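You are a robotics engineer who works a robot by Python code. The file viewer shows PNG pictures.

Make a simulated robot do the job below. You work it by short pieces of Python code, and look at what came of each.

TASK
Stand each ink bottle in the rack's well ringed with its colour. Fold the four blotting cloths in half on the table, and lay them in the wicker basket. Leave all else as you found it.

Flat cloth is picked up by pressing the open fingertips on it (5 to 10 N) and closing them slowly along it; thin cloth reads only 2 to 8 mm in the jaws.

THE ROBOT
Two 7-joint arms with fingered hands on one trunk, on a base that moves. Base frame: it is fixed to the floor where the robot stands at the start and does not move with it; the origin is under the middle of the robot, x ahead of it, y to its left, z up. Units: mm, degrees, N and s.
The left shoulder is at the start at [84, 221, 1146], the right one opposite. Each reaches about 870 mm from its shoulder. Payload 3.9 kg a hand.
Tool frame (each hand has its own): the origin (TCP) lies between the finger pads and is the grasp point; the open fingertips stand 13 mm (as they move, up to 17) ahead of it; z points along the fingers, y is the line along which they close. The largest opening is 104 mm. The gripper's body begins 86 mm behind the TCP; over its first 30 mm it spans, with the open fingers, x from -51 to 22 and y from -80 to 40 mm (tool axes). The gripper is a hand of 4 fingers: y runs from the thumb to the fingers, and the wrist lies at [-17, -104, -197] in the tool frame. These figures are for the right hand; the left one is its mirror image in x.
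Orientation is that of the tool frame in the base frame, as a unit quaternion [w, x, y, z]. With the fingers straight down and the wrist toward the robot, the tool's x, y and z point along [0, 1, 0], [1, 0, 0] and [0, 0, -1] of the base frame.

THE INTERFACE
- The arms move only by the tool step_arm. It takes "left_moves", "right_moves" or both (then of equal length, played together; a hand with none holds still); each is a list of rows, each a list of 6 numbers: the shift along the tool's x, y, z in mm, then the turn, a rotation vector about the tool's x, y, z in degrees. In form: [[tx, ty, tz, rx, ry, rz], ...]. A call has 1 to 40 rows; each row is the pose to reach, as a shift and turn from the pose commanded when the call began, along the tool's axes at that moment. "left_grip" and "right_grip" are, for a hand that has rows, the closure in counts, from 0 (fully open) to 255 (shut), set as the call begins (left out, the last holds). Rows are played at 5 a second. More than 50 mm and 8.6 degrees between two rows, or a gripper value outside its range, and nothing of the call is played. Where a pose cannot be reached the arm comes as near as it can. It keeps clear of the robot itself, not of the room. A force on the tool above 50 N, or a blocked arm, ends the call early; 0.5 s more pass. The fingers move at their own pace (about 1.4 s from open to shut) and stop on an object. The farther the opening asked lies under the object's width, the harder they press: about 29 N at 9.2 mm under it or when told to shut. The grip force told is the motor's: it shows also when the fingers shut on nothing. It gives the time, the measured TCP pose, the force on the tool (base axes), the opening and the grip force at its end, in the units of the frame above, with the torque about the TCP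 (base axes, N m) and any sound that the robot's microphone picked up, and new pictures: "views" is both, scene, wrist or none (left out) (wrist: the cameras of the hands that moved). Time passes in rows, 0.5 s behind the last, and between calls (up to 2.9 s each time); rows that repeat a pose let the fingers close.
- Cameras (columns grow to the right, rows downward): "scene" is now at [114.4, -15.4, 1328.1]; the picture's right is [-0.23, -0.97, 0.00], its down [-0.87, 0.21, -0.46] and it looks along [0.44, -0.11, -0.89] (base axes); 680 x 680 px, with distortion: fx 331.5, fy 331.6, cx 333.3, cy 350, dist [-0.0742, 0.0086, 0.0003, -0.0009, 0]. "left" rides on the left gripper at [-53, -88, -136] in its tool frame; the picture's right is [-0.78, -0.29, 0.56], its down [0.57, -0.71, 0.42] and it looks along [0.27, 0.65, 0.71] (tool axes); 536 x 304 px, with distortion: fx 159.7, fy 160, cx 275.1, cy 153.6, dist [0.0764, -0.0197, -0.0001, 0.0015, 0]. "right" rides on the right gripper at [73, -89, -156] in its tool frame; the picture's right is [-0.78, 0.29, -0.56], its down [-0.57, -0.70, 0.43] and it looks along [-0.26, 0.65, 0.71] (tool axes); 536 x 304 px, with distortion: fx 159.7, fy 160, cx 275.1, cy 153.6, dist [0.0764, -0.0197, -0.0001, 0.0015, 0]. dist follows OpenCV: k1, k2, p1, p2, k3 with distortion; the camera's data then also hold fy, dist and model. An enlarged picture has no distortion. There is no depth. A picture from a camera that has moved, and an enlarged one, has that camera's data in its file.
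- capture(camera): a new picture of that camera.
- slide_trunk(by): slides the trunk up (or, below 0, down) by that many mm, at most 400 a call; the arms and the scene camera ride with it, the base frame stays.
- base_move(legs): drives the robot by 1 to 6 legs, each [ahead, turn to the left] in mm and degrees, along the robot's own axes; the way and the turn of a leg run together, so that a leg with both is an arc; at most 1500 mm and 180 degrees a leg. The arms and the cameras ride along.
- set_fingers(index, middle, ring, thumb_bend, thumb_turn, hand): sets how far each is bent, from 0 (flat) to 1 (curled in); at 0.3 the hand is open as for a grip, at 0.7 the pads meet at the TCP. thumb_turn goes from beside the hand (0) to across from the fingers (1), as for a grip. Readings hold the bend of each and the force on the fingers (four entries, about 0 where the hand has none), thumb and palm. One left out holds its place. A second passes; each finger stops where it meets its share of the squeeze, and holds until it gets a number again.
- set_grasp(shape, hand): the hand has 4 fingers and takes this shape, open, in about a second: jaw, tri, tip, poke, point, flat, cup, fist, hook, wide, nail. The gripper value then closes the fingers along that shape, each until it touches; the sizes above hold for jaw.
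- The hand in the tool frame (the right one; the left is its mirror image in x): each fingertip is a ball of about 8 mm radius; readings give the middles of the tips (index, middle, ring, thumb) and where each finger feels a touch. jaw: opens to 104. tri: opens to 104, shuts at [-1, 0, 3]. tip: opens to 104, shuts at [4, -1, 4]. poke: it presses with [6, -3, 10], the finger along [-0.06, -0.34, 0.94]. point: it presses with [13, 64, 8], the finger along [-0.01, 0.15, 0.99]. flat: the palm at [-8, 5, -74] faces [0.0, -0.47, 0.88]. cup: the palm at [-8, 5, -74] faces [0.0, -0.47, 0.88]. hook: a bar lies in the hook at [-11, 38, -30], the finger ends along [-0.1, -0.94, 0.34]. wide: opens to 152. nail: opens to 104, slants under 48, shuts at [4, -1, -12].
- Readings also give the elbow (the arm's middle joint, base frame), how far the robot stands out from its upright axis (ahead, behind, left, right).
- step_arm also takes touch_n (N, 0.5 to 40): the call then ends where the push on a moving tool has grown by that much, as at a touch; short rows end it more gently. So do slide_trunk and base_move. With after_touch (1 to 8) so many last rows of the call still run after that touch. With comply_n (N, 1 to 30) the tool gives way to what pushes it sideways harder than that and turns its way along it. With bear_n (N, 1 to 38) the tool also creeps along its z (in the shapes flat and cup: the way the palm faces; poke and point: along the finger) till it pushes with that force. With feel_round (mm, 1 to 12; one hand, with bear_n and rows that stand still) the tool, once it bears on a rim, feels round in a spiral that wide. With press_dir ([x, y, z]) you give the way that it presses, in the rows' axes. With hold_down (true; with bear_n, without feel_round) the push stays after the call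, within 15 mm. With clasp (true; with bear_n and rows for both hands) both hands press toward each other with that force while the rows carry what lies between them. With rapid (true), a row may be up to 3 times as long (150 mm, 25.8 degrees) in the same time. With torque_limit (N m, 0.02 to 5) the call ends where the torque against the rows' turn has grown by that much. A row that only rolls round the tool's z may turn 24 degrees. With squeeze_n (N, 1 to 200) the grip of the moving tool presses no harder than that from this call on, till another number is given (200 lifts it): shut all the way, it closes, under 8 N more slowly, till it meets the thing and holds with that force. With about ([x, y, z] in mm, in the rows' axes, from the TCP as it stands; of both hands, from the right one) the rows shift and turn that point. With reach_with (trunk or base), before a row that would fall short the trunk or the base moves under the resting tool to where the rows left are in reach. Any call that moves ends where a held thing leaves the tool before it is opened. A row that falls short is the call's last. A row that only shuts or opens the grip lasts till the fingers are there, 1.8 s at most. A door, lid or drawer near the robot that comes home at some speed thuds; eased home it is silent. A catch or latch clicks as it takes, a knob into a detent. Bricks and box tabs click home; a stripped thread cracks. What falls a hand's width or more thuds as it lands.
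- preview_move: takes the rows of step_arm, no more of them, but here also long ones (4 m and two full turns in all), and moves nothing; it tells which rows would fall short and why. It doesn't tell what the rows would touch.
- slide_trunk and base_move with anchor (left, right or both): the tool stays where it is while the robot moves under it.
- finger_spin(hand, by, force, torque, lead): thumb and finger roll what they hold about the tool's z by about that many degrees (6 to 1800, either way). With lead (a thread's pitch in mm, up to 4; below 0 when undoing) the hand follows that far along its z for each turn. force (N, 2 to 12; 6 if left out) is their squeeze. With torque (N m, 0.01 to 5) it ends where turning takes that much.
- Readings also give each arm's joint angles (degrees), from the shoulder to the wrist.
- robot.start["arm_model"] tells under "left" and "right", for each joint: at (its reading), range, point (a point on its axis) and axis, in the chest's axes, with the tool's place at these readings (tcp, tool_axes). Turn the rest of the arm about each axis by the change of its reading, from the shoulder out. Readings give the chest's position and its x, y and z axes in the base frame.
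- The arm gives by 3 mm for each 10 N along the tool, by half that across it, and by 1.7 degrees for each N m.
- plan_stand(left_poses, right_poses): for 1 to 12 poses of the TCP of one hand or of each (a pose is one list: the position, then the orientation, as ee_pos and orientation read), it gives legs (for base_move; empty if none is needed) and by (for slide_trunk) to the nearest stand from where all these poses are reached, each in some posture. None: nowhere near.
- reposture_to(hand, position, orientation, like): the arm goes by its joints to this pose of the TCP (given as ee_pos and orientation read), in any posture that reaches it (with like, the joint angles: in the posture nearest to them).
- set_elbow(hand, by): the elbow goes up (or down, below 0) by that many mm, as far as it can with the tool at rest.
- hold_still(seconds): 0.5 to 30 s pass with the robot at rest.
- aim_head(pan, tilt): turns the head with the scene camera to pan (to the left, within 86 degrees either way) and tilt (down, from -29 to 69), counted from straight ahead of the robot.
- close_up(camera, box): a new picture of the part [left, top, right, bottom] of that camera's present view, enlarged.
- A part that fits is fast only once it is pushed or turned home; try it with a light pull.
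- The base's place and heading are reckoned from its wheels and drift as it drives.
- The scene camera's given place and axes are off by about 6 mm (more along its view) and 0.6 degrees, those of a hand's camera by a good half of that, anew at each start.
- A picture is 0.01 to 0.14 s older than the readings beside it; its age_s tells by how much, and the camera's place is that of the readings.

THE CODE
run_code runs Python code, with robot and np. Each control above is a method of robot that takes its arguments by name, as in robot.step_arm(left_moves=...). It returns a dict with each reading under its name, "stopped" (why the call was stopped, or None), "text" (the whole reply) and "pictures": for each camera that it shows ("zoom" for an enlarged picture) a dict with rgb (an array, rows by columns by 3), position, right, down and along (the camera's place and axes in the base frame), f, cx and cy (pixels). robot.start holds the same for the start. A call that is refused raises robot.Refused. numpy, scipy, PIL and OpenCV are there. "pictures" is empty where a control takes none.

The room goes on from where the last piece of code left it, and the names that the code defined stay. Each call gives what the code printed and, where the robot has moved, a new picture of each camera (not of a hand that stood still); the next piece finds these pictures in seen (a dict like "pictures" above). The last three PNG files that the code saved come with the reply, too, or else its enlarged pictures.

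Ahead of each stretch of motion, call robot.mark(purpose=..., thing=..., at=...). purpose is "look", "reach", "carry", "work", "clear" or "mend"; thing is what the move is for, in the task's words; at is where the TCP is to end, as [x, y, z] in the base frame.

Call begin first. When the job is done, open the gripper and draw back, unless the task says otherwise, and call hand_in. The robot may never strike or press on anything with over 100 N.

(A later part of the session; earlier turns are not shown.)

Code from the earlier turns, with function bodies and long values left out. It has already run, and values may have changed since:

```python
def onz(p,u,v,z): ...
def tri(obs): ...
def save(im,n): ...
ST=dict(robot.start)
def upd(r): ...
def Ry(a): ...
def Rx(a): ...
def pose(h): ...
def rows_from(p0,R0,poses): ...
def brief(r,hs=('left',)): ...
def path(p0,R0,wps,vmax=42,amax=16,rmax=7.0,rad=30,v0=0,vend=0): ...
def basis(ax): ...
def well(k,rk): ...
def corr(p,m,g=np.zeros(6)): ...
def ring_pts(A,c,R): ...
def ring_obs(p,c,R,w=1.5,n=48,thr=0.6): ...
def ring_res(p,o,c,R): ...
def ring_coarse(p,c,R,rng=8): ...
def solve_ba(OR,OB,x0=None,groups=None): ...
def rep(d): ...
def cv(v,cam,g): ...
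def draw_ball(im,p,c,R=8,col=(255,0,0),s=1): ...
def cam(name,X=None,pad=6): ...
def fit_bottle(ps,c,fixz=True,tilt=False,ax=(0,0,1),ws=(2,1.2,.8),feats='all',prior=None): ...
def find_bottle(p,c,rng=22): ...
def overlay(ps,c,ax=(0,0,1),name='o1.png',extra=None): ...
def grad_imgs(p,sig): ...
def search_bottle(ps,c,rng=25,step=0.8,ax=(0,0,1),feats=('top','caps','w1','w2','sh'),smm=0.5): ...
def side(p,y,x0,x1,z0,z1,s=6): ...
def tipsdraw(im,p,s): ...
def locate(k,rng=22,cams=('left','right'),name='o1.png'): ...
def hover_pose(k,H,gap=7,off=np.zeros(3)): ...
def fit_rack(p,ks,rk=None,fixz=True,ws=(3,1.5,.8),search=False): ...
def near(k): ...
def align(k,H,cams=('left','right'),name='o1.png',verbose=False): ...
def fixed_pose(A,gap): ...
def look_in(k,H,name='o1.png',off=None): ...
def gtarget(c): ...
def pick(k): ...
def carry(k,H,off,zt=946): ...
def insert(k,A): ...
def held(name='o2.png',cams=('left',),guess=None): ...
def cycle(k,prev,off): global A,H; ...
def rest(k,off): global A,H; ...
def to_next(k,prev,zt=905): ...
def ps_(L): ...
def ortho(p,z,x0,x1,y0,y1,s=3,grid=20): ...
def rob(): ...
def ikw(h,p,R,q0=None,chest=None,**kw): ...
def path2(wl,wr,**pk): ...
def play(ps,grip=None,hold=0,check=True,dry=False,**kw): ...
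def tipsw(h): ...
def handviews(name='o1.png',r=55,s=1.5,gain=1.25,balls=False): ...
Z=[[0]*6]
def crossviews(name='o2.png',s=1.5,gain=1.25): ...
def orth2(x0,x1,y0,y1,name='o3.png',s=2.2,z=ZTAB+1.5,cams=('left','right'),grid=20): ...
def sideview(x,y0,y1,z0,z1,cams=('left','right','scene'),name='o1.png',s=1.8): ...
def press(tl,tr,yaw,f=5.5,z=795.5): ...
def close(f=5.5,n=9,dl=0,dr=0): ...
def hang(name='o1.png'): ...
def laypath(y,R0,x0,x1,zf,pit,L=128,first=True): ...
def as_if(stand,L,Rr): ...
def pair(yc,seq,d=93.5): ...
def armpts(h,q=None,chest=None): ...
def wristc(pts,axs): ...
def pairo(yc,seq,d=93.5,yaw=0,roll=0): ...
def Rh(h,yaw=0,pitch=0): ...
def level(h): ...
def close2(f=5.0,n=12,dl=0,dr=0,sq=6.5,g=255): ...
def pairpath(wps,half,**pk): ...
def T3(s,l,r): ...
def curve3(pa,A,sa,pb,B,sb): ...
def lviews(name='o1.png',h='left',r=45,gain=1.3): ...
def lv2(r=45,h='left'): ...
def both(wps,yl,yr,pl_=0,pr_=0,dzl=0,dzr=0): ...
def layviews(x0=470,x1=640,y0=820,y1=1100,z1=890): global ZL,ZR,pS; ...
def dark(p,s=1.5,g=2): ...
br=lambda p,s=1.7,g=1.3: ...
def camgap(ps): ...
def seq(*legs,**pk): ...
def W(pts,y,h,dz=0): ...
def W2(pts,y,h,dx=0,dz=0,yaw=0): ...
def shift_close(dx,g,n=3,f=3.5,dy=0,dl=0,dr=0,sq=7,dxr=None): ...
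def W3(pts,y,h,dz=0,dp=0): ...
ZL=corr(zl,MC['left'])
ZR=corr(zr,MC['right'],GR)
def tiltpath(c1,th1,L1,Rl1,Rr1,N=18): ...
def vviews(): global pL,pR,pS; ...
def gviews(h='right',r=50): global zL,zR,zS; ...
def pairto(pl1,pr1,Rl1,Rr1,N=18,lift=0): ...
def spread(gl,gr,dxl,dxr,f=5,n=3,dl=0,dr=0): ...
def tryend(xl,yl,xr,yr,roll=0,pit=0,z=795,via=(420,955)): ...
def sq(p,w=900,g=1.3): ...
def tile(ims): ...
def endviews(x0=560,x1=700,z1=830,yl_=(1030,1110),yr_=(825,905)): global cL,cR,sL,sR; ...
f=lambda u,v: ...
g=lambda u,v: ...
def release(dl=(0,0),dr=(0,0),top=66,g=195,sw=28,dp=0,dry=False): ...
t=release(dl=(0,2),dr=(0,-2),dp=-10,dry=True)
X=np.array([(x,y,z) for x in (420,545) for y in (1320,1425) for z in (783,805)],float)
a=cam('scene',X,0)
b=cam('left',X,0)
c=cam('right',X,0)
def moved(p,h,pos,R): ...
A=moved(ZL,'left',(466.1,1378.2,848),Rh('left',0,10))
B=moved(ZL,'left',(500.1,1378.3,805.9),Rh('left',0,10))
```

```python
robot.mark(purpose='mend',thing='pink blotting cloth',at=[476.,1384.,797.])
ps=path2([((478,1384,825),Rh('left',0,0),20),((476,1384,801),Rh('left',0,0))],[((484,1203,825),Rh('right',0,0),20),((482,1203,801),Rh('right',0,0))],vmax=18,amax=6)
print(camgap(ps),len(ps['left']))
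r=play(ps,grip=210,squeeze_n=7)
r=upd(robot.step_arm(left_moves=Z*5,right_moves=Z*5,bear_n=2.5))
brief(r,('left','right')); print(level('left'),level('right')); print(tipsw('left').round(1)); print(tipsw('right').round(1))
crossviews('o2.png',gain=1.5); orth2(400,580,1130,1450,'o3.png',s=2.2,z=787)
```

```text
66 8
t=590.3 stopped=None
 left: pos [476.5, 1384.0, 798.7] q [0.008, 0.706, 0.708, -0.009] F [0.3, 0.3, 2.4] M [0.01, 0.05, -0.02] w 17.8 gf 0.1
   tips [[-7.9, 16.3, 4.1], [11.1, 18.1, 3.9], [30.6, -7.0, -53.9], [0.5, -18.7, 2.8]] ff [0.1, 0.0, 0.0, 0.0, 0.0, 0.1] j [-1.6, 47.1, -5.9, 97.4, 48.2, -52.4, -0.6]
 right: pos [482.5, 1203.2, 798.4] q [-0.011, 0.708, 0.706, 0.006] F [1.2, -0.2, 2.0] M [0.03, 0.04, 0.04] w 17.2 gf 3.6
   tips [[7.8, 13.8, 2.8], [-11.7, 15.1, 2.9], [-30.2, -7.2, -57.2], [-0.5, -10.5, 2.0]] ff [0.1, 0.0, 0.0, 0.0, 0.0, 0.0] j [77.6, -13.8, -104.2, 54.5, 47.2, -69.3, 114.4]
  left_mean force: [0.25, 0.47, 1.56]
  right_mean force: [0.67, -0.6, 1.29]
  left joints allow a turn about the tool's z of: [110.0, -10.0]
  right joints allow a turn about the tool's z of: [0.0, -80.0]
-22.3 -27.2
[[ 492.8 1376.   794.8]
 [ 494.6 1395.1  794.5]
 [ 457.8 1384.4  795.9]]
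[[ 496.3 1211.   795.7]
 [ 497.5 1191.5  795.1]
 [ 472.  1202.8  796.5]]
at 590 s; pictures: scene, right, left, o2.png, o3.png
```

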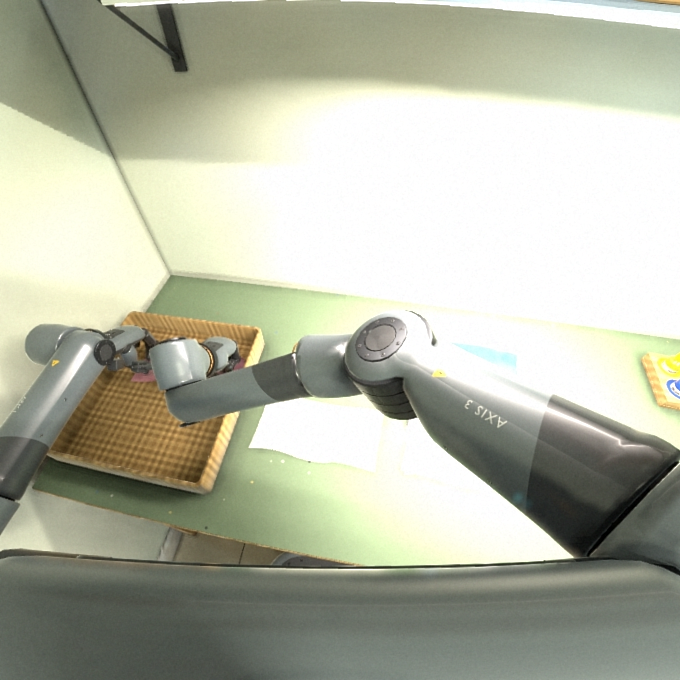

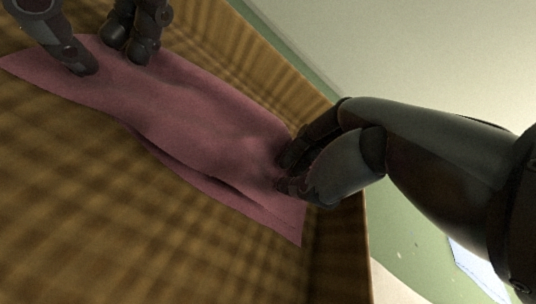

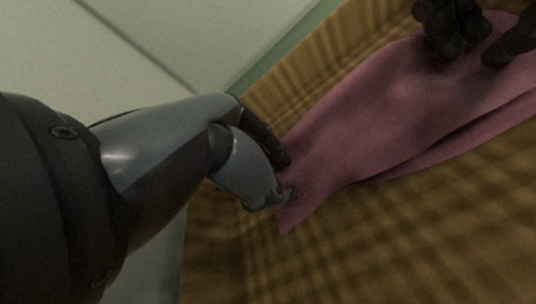

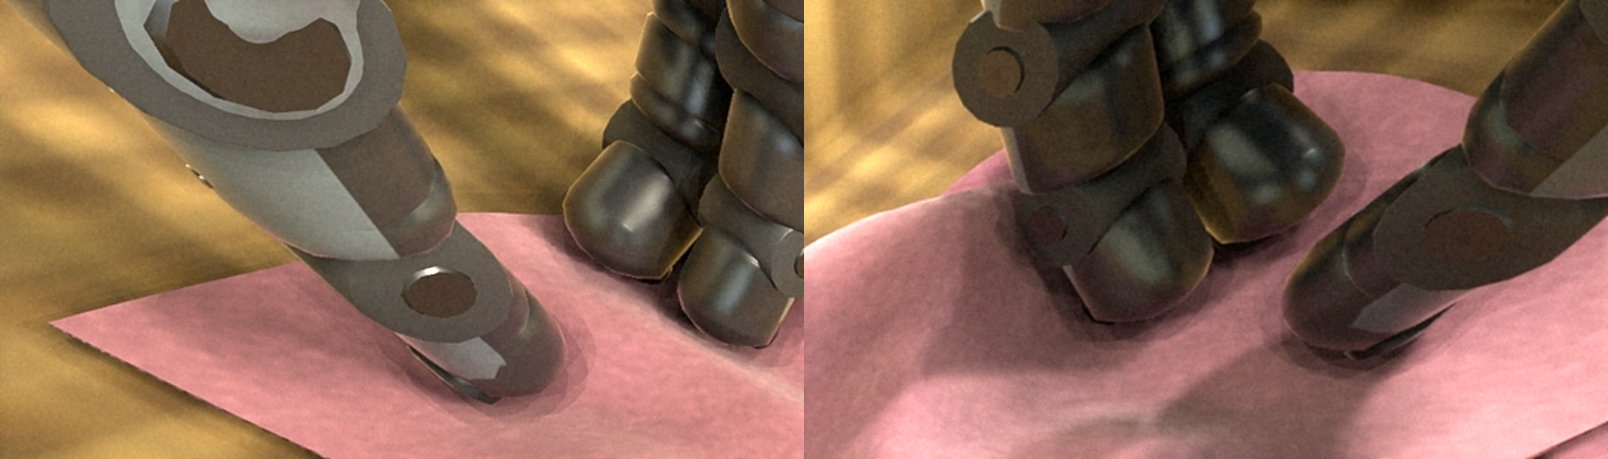

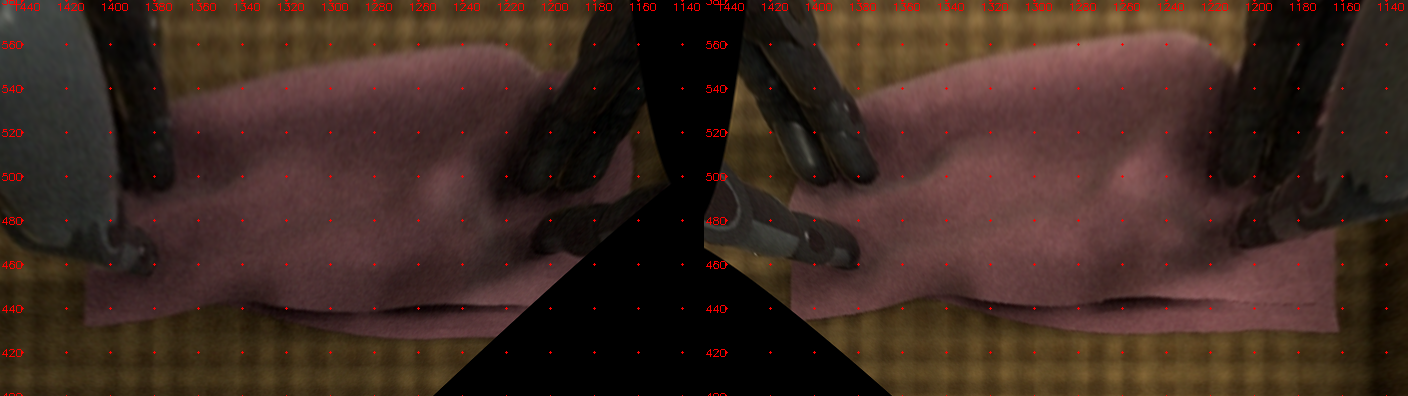

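```python
pl,Rl=pose('left'); pr,Rr=pose('right')
a=dict(left_moves=rows_from(pl,Rl,[(pl+[x,0,0],Rl) for x in (5,9,9,9,9)]),
       right_moves=rows_from(pr,Rr,[(pr+np.array([-7,-11,0])*t,Ry(0.8)@Rr) for t in (.2,.5,.8,1,1)]))
r=upd(robot.step_arm(**a,bear_n=2.4,left_grip=165,squeeze_n=20))
print(ST['stopped'],level('left'),level('right'),ST['left_ft_force'],ST['right_ft_force']); print(tipsw('left').round(1)); print(tipsw('right').round(1))
crossviews('o2.png',gain=1.5); orth2(400,580,1130,1450,'o3.png',s=2.2,z=787)
```

```text
None -0.0 -2.8 [0.0, 0.2, 0.1] [0.7, 0.6, 3.0]
[[ 501.7 1375.4  795.7]
 [ 507.2 1394.8  795.7]
 [ 474.4 1381.9  797.5]]
[[ 489.7 1201.6  795. ]
 [ 488.3 1182.3  794.6]
 [ 459.6 1192.5  797.8]]
at 592 s; pictures: scene, right, left, o2.png, o3.png
```

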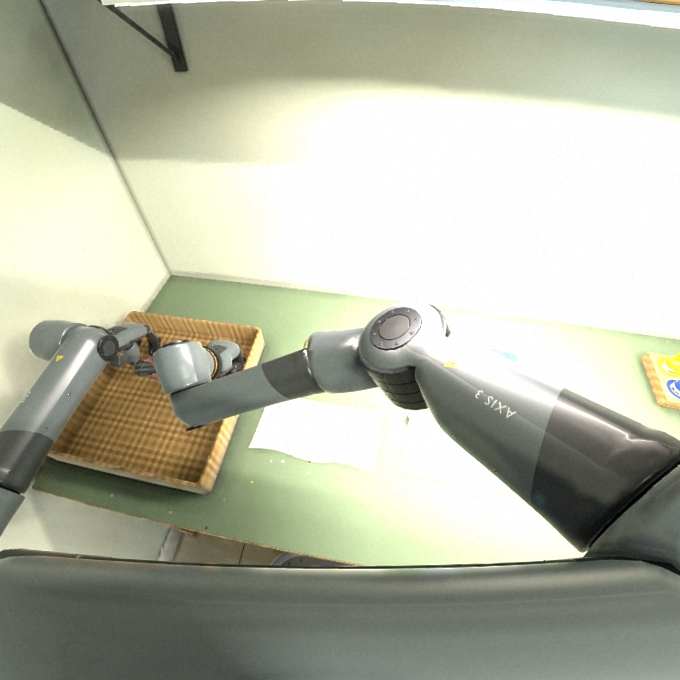

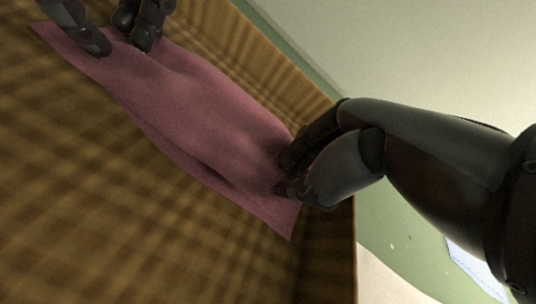

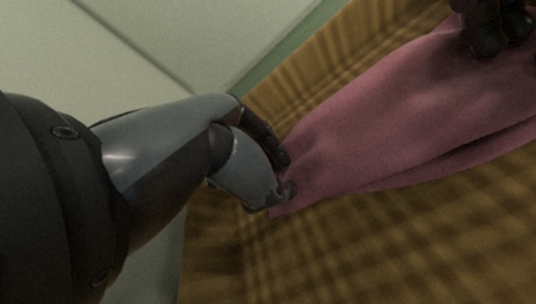

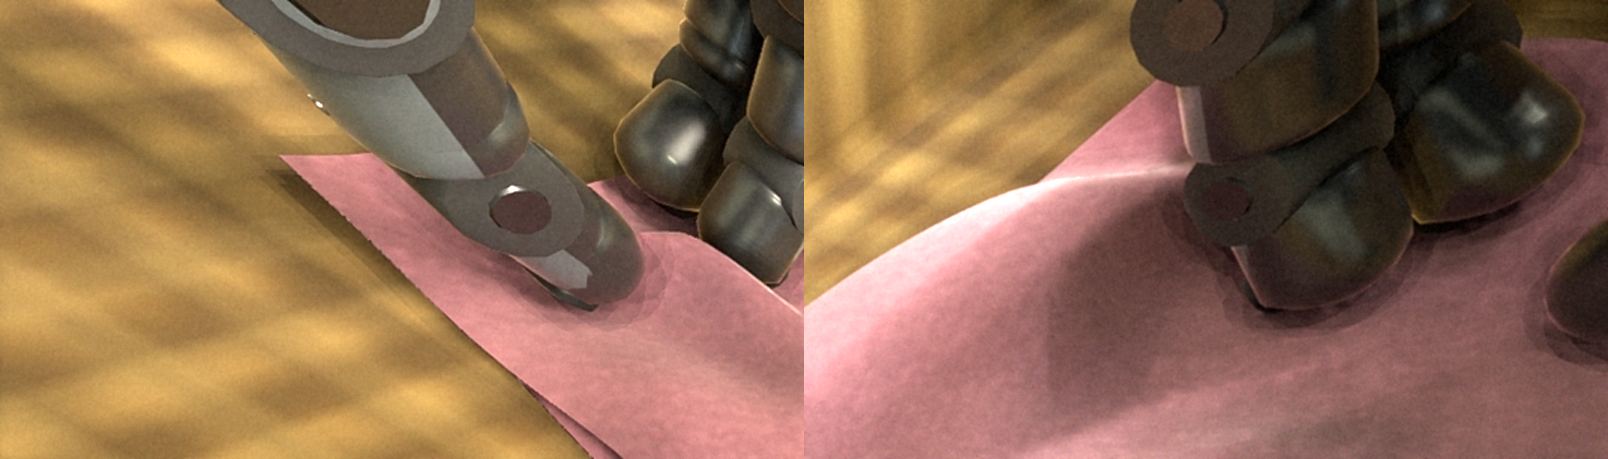

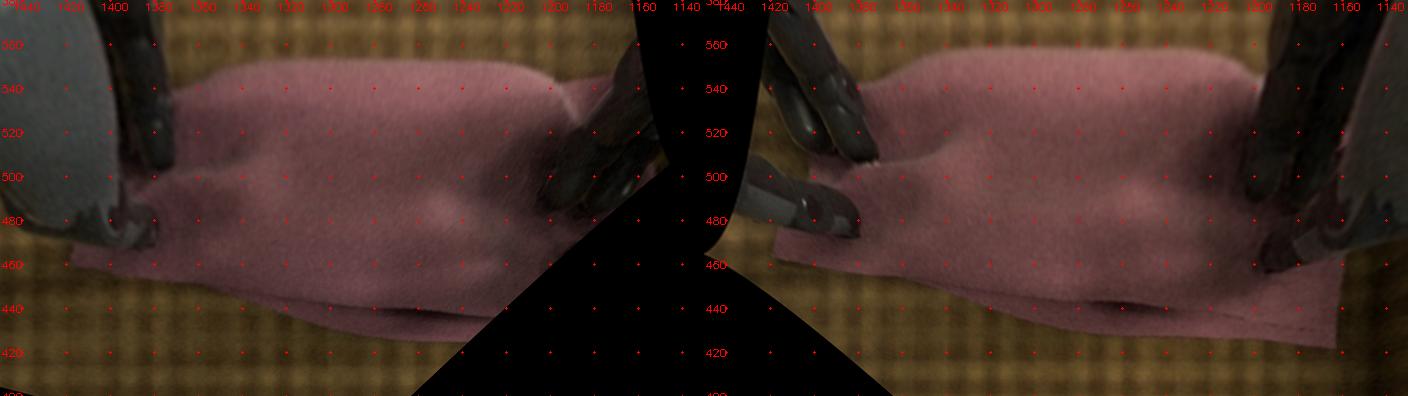

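```python
print(r['text'][:2500])
r=robot.capture(camera='left'); print({k:r[k] for k in r if k.startswith('left') and k!='pictures'})
X=np.array([(x,y,z) for x in (440,560) for y in (1320,1430) for z in (783,805)],float)
a=cam('scene',X,0); b=cam('left',X,0); c=cam('right',X,0)
save(br(a,1.4,1.2),'o1.png'); save(br(b,2,1.9),'o2.png'); save(br(c,2,1.7),'o3.png')
```

```text
clock: 591.9
left_ee_pos: [485.8, 1383.8, 797.7]
left_orientation: [0.008, 0.706, 0.708, -0.01]
left_ft_force: [0.0, 0.2, 0.1]
left_moment: [-0.02, 0.0, -0.02]
left_grip_width: 27.9
left_gripper_force: 4.4
left_shape: tri
left_bend: [0.65, 0.61, 0.98, 0.63, 1.0]
left_finger forces: [0.0, 0.1, 0.0, 0.1, 0.1, 0.1]
left_fingertips: [[-8.4, 15.9, 2.2], [11.0, 21.4, 1.7], [29.9, -7.1, -58.6], [-1.9, -11.4, 0.3]]
left_joint angles: [0.4, 46.7, -6.8, 95.7, 48.1, -52.6, -0.7]
left_elbow: [42.8, 1317.1, 1021.0]
right_ee_pos: [474.5, 1192.8, 799.5]
right_orientation: [-0.014, 0.707, 0.707, 0.002]
right_ft_force: [0.7, 0.6, 3.0]
right_moment: [0.05, 0.0, 0.06]
right_grip_width: 15.0
right_gripper_force: 0.5
right_shape: tri
right_bend: [0.65, 0.66, 0.96, 0.64, 1.0]
right_finger forces: [0.0, 0.1, 0.1, 0.0, 0.0, 0.0]
right_fingertips: [[8.7, 15.3, 4.4], [-10.6, 13.9, 4.4], [-29.7, -7.1, -55.6], [-0.3, -14.9, 1.9]]
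right_joint angles: [77.7, -10.3, -103.6, 60.8, 46.0, -71.1, 116.2]
right_elbow: [351.1, 848.1, 1134.0]
left joints allow a turn about the tool's z of: [100.0, -20.0]
right joints allow a turn about the tool's z of: [0.0, -110.0]
trunk travel left (down, up): [-675.0, 265.0]
robot x, y, heading: [15.2, 877.3, 9.7]
stands out: [610.0, 240.0, 500.0, 300.0]
chest position: [14.9, 875.8, 1221.2]
chest axes: [[0.9858, 0.1681, 0.0001], [-0.1681, 0.9858, -0.0003], [-0.0001, 0.0002, 1.0]]
head pan, tilt: [-0.1, 54.0]
{}
at 592 s; pictures: o1.png, o2.png, o3.png
```

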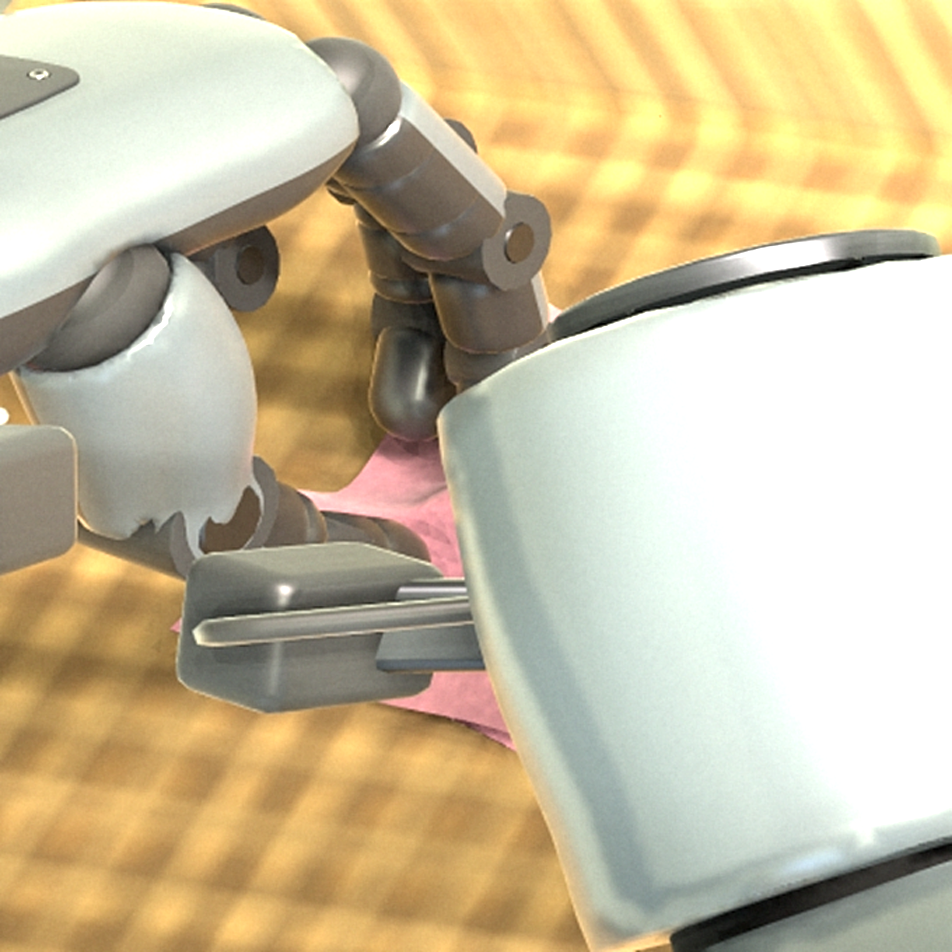

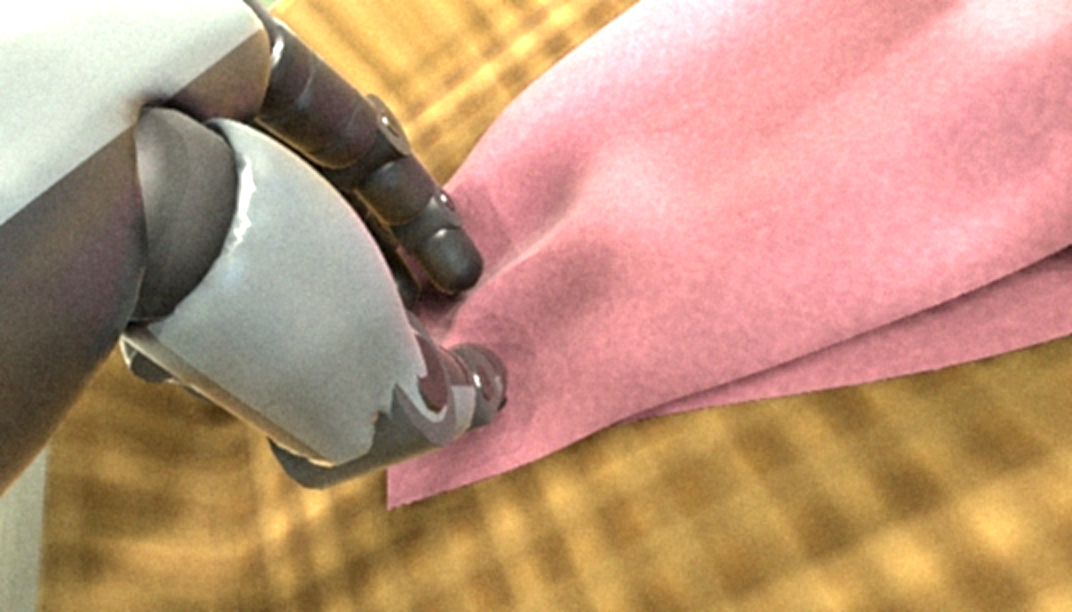

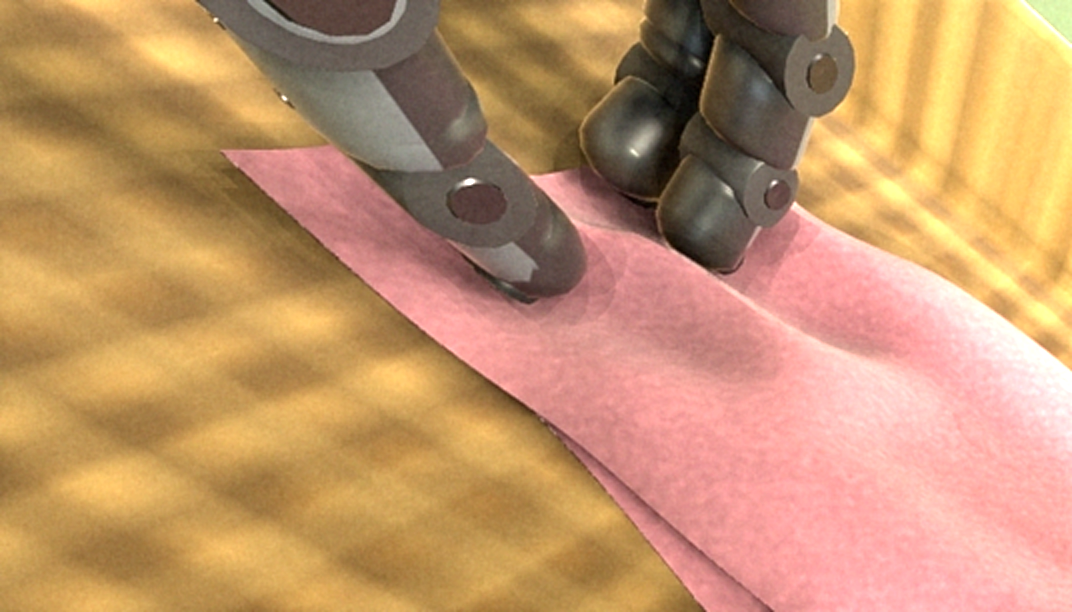

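```python
robot.mark(purpose='mend',thing='pink blotting cloth',at=[506.,1382.,798.])
pl,Rl=pose('left'); pr,Rr=pose('right')
a=dict(left_moves=rows_from(pl,Rl,[(pl+[x,-x*0.1,0],Rl) for x in (2,7,13,18,20)]),right_moves=Z*5)
r=upd(robot.step_arm(**a,bear_n=2.2,left_grip=210))
print(ST['stopped'],level('left'),level('right'),ST['left_ft_force'],ST['right_ft_force'],ST['left_grip_width']); print(tipsw('left').round(1)); print(tipsw('right').round(1))
X=np.array([(x,y,z) for x in (440,560) for y in (1320,1430) for z in (783,805)],float)
b=cam('left',X,0); c=cam('right',X,0)
save(br(b,2,1.4),'o1.png'); save(br(c,2,1.6),'o2.png'); orth2(400,580,1130,1450,'o3.png',s=2.2,z=787)
```

```text
None -5.7 -33.6 [0.0, 0.5, 3.5] [0.3, -0.4, 0.7] 12.3
[[ 515.2 1373.8  795.4]
 [ 519.3 1392.5  794. ]
 [ 495.3 1380.6  796.1]]
[[ 489.3 1201.3  795. ]
 [ 487.3 1181.6  796.8]
 [ 459.2 1192.2  797.8]]
at 594 s; pictures: scene, left, o1.png, o2.png, o3.png
```

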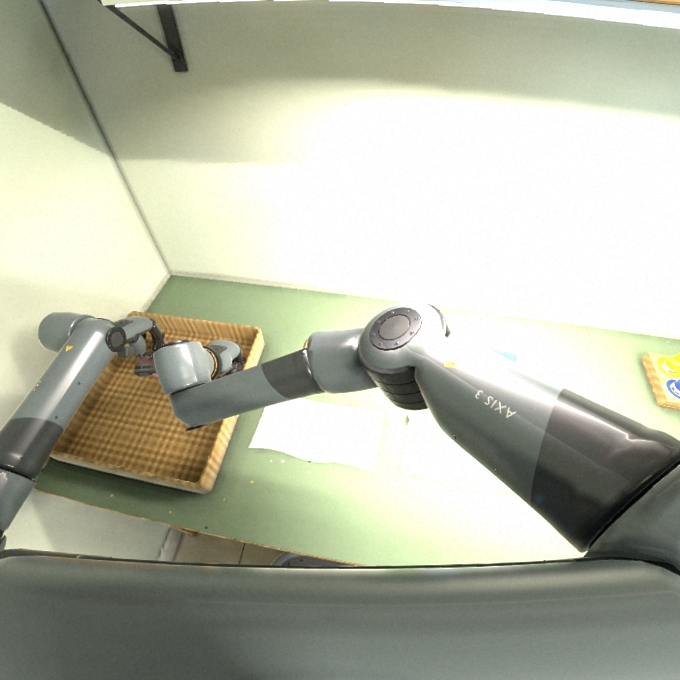

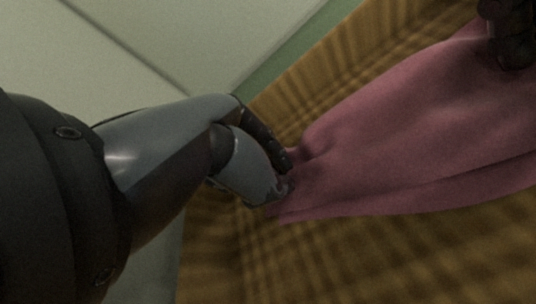

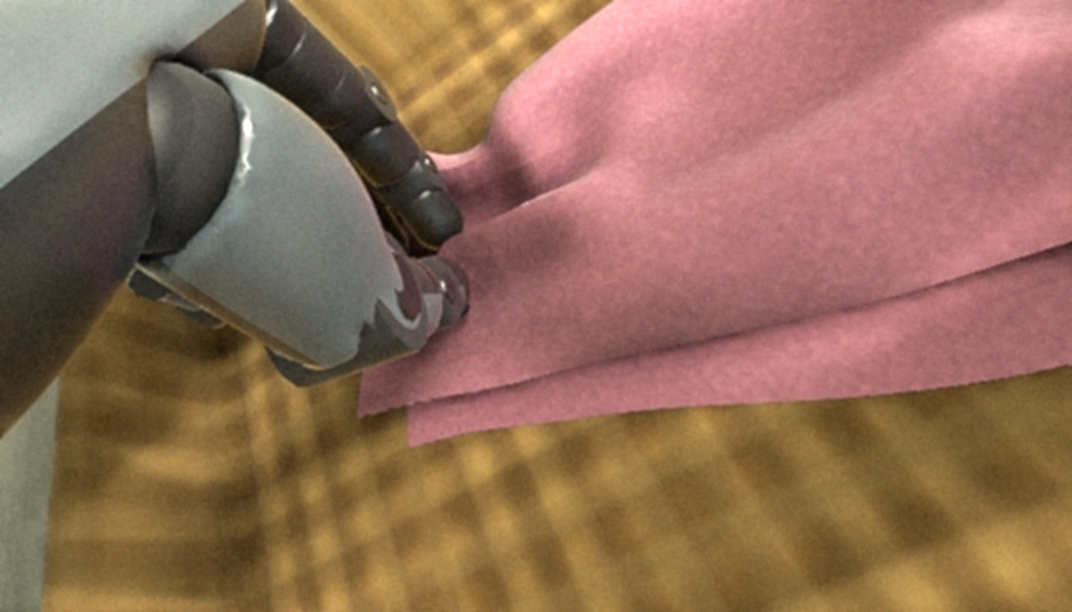

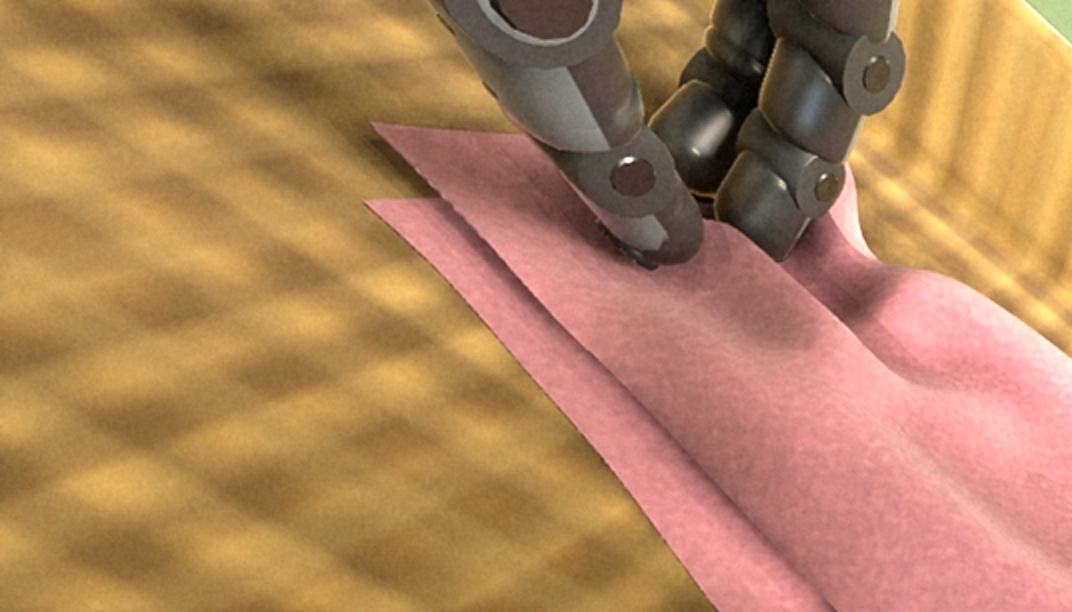

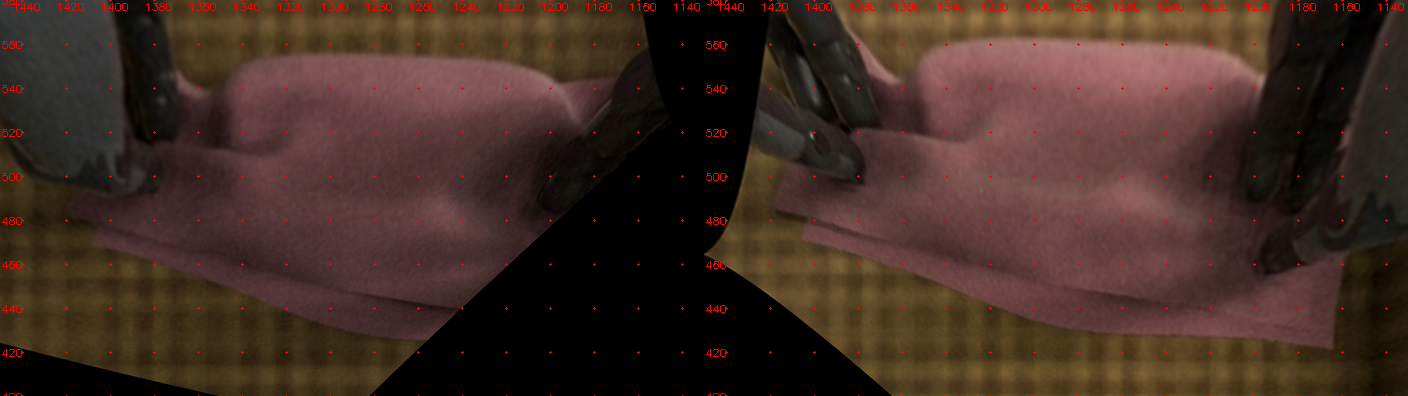

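```python
robot.mark(purpose='mend',thing='pink blotting cloth',at=[520.,1388.,815.])
r=upd(robot.step_arm(left_moves=Z*4,bear_n=3.5,left_grip=255,squeeze_n=20))
print(ST['left_grip_width'],ST['left_fingertips'],ST['left_ft_force'])
RRm=Rx(30)@Rh('right',0,15)
def tipoff(h,R,k): return R@np.array(ST[h+'_fingertips'][k])
tgt=np.array([447,1318,812.])-tipoff('right',RRm,1); print(tgt)
pr,Rr=pose('right')
wl=[((518,1387,816),Rh('left',0,6))]
wr=[(pr+[-4,4,26],Rr,14),(tgt+[0,-12,14],RRm,14),(tgt,RRm)]
ps=path2(wl,wr,vmax=22,amax=7,rmax=5); print(camgap(ps),len(ps['left'])); print(play(ps,dry=True))
crossviews('o2.png',gain=1.5)
```

```text
2.0 [[-6.5, 5.8, 2.7], [11.2, 6.0, 1.1], [29.9, -4.0, -65.1], [0.2, 0.1, -0.9]] [-0.1, 0.4, 3.6]
[ 434.93 1324.52  822.58]
80 13
right hand would fall short: row 12, 13 (row 12: the arm would meet the robot's body; short by 9.0 mm and 0.0 degrees; the last pose is in reach with the trunk moved by -100.0 mm; with reach_with the robot looks for a place from which the rows are in reach)
left fingertips at the last pose, as now bent (base frame): [[524.0, 1380.0, 810.0], [524.0, 1398.0, 812.0], [521.0, 1418.0, 877.0], [518.0, 1388.0, 815.0]]
right fingertips at the last pose, as now bent (base frame): [[447.0, 1335.0, 820.0], [447.0, 1318.0, 811.0], [443.0, 1269.0, 854.0], [420.0, 1323.0, 824.0]]
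at 595 s; pictures: scene, left, o2.png
```

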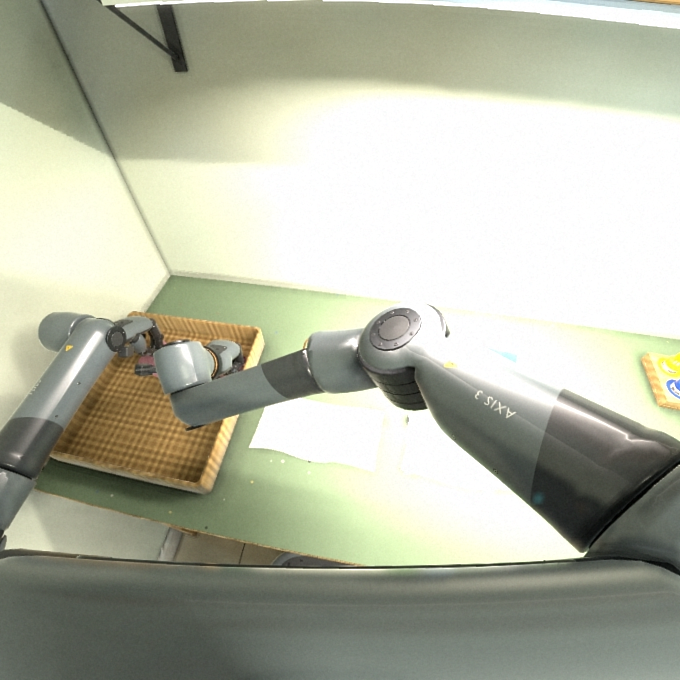

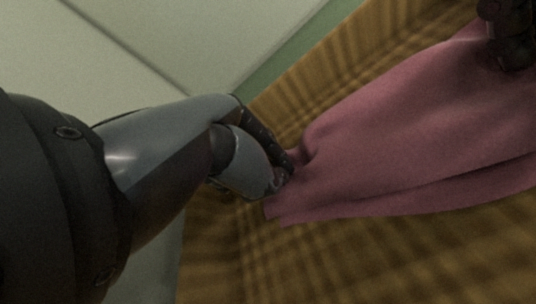

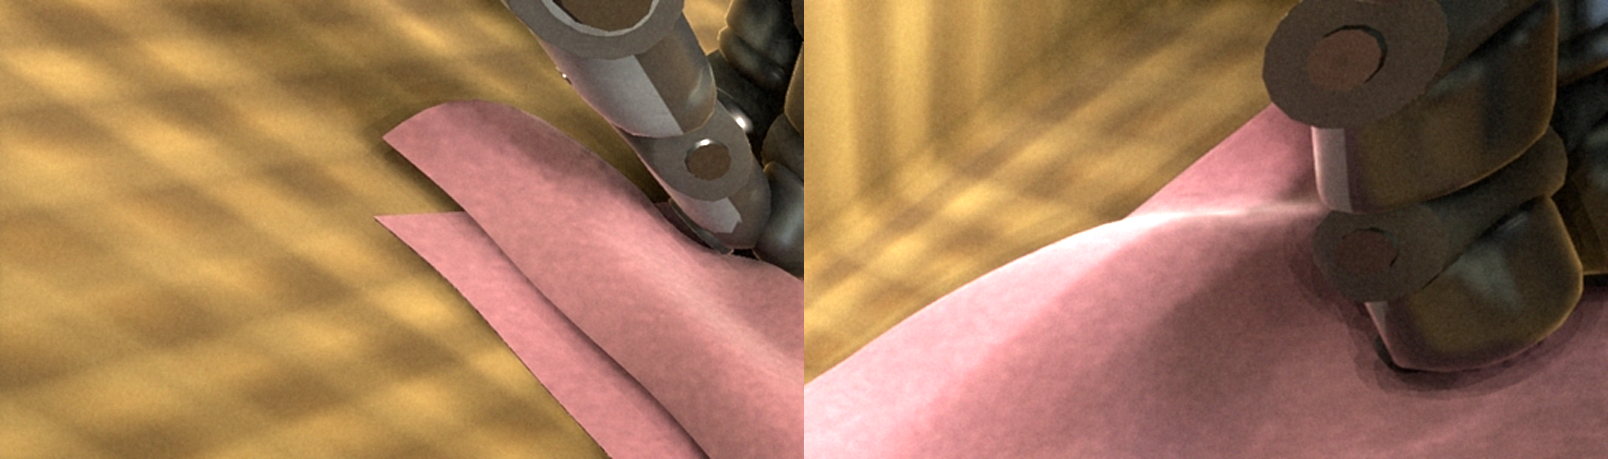

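```python
pL=cam('left'); pR=cam('right')
im=np.hstack([ortho(p,786,430,540,1310,1440,5,10) for p in (pL,pR)]); save(np.clip(im*1.7,0,255).astype(np.uint8),'o1.png')
```

```text
at 595 s; pictures: o1.png
```

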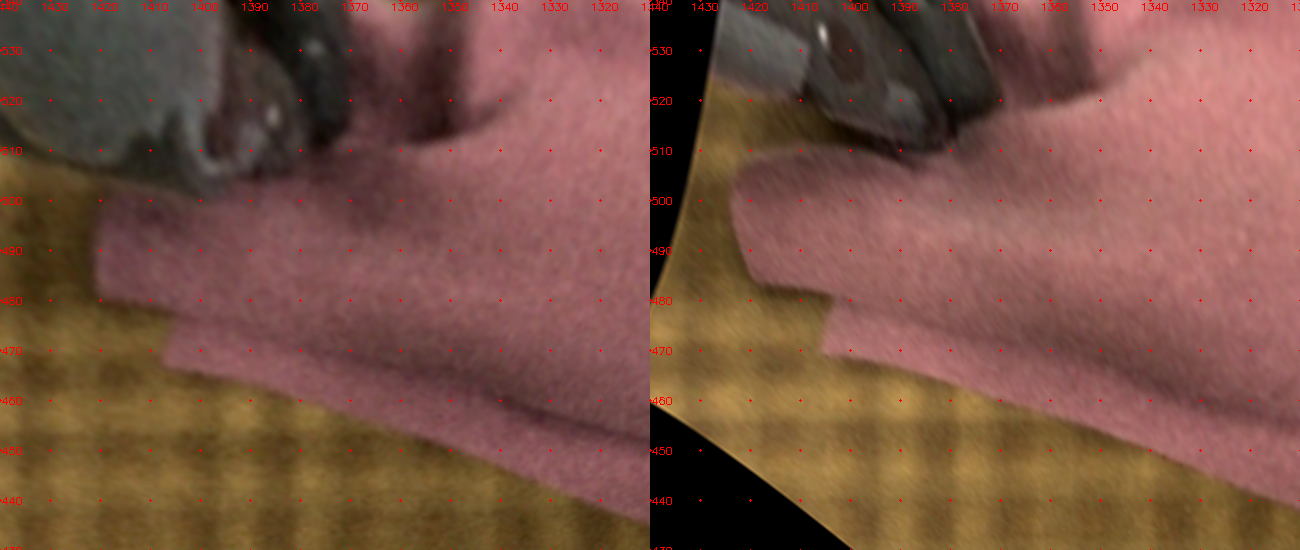

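```python
robot.mark(purpose='mend',thing='pink blotting cloth',at=[481.,1370.,812.])
pl,Rl=pose('left'); RLm=Rh('left',0,-12)
tg=np.array([461.5,1370,803.])-RLm@np.array([0.3,-19.5,2.7])
ps={'left':path(pl,Rl,[(pl+[2,0,24],Rl,12),(tg+[2,0,16],RLm,10),(tg,RLm)],vmax=16,amax=7,rmax=4)}
r=play(ps,grip=200); print(ST['stopped'],tipsw('left').round(1),ST['left_ft_force'],ST['right_ft_force'])
pL=cam('left'); pR=cam('right')
im=np.hstack([ortho(p,786,430,580,1300,1440,4.5,10) for p in (pL,pR)]); save(np.clip(im*1.7,0,255).astype(np.uint8),'o1.png')
crossviews('o2.png',gain=1.5)
```

```text
None [[ 499.2 1362.3  808. ]
 [ 498.8 1380.9  807.2]
 [ 461.3 1370.3  800.9]] [0.4, 0.0, 0.2] [0.2, -0.8, 1.6]
at 597 s; pictures: scene, left, o1.png, o2.png
```

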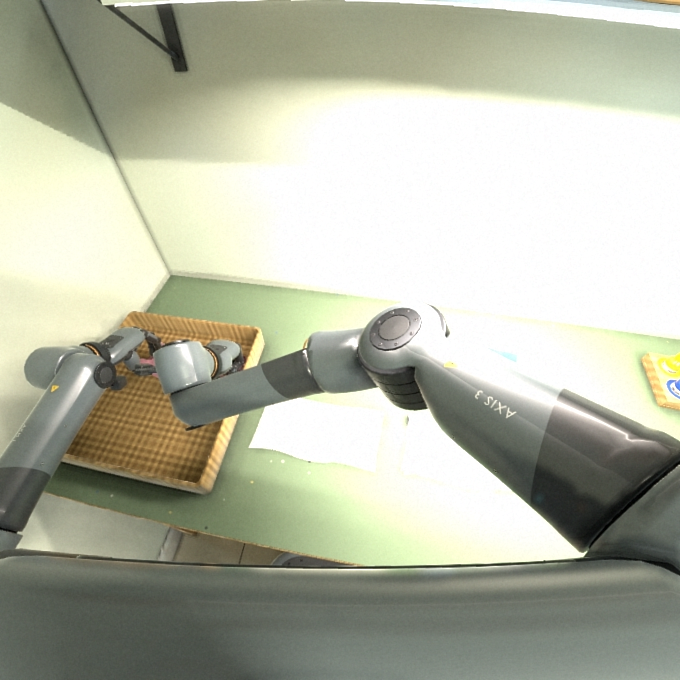

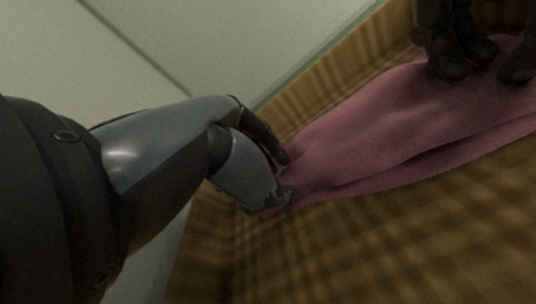

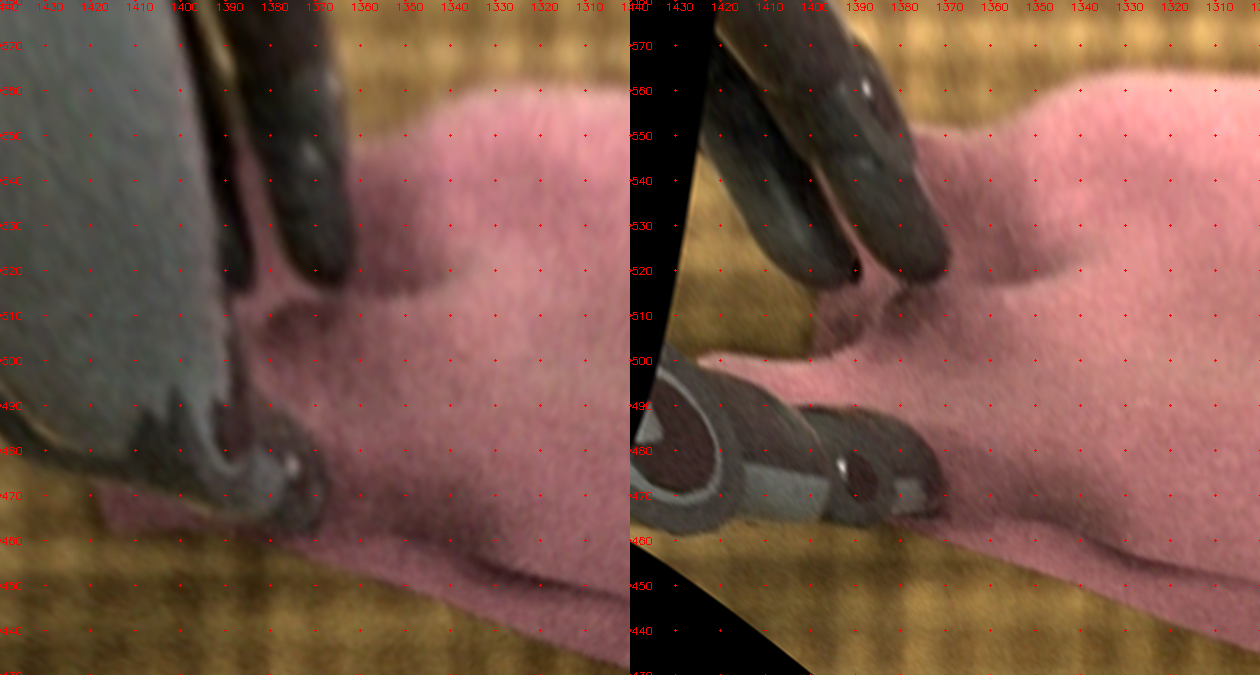

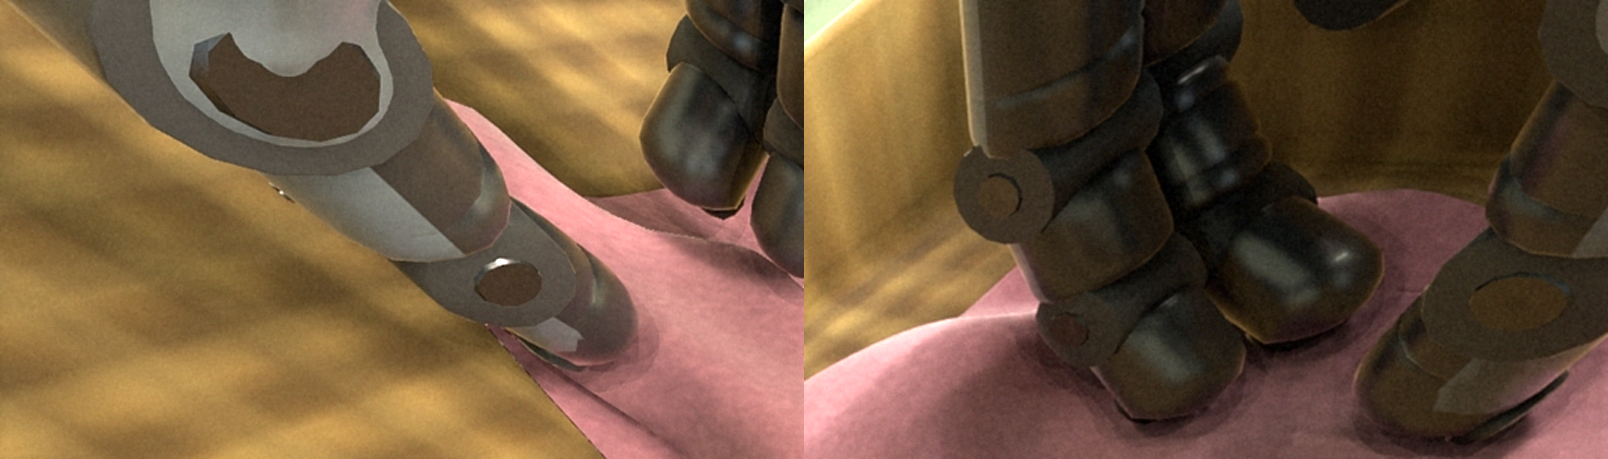

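```python
robot.mark(purpose='mend',thing='pink blotting cloth',at=[440.,1345.,804.])
pl,Rl=pose('left'); RLm=Rh('left',0,-18); th=np.array(ST['left_fingertips'][3])
tg=np.array([448,1338,797.])-RLm@th
ps={'left':path(pl,Rl,[(tg+[0,4,10],RLm,6),(tg,RLm)],vmax=14,amax=7,rmax=4)}
print(camgap({'left':ps['left'],'right':[pose('right')]*len(ps['left'])}))
r=play(ps)
r=upd(robot.step_arm(left_moves=Z*4,bear_n=3)); print(tipsw('left').round(1),ST['left_ft_force'],ST['right_ft_force'])
crossviews('o2.png',gain=1.5)
pL=cam('left'); pR=cam('right')
im=np.hstack([ortho(p,786,410,580,1280,1440,4,10) for p in (pL,pR)]); save(np.clip(im*1.7,0,255).astype(np.uint8),'o1.png')
```

```text
67
[[ 485.8 1330.   805.6]
 [ 485.6 1348.6  804.9]
 [ 449.5 1337.9  794.2]] [-0.8, 0.2, 3.2] [0.4, -0.3, 1.7]
at 600 s; pictures: scene, left, o2.png, o1.png
```

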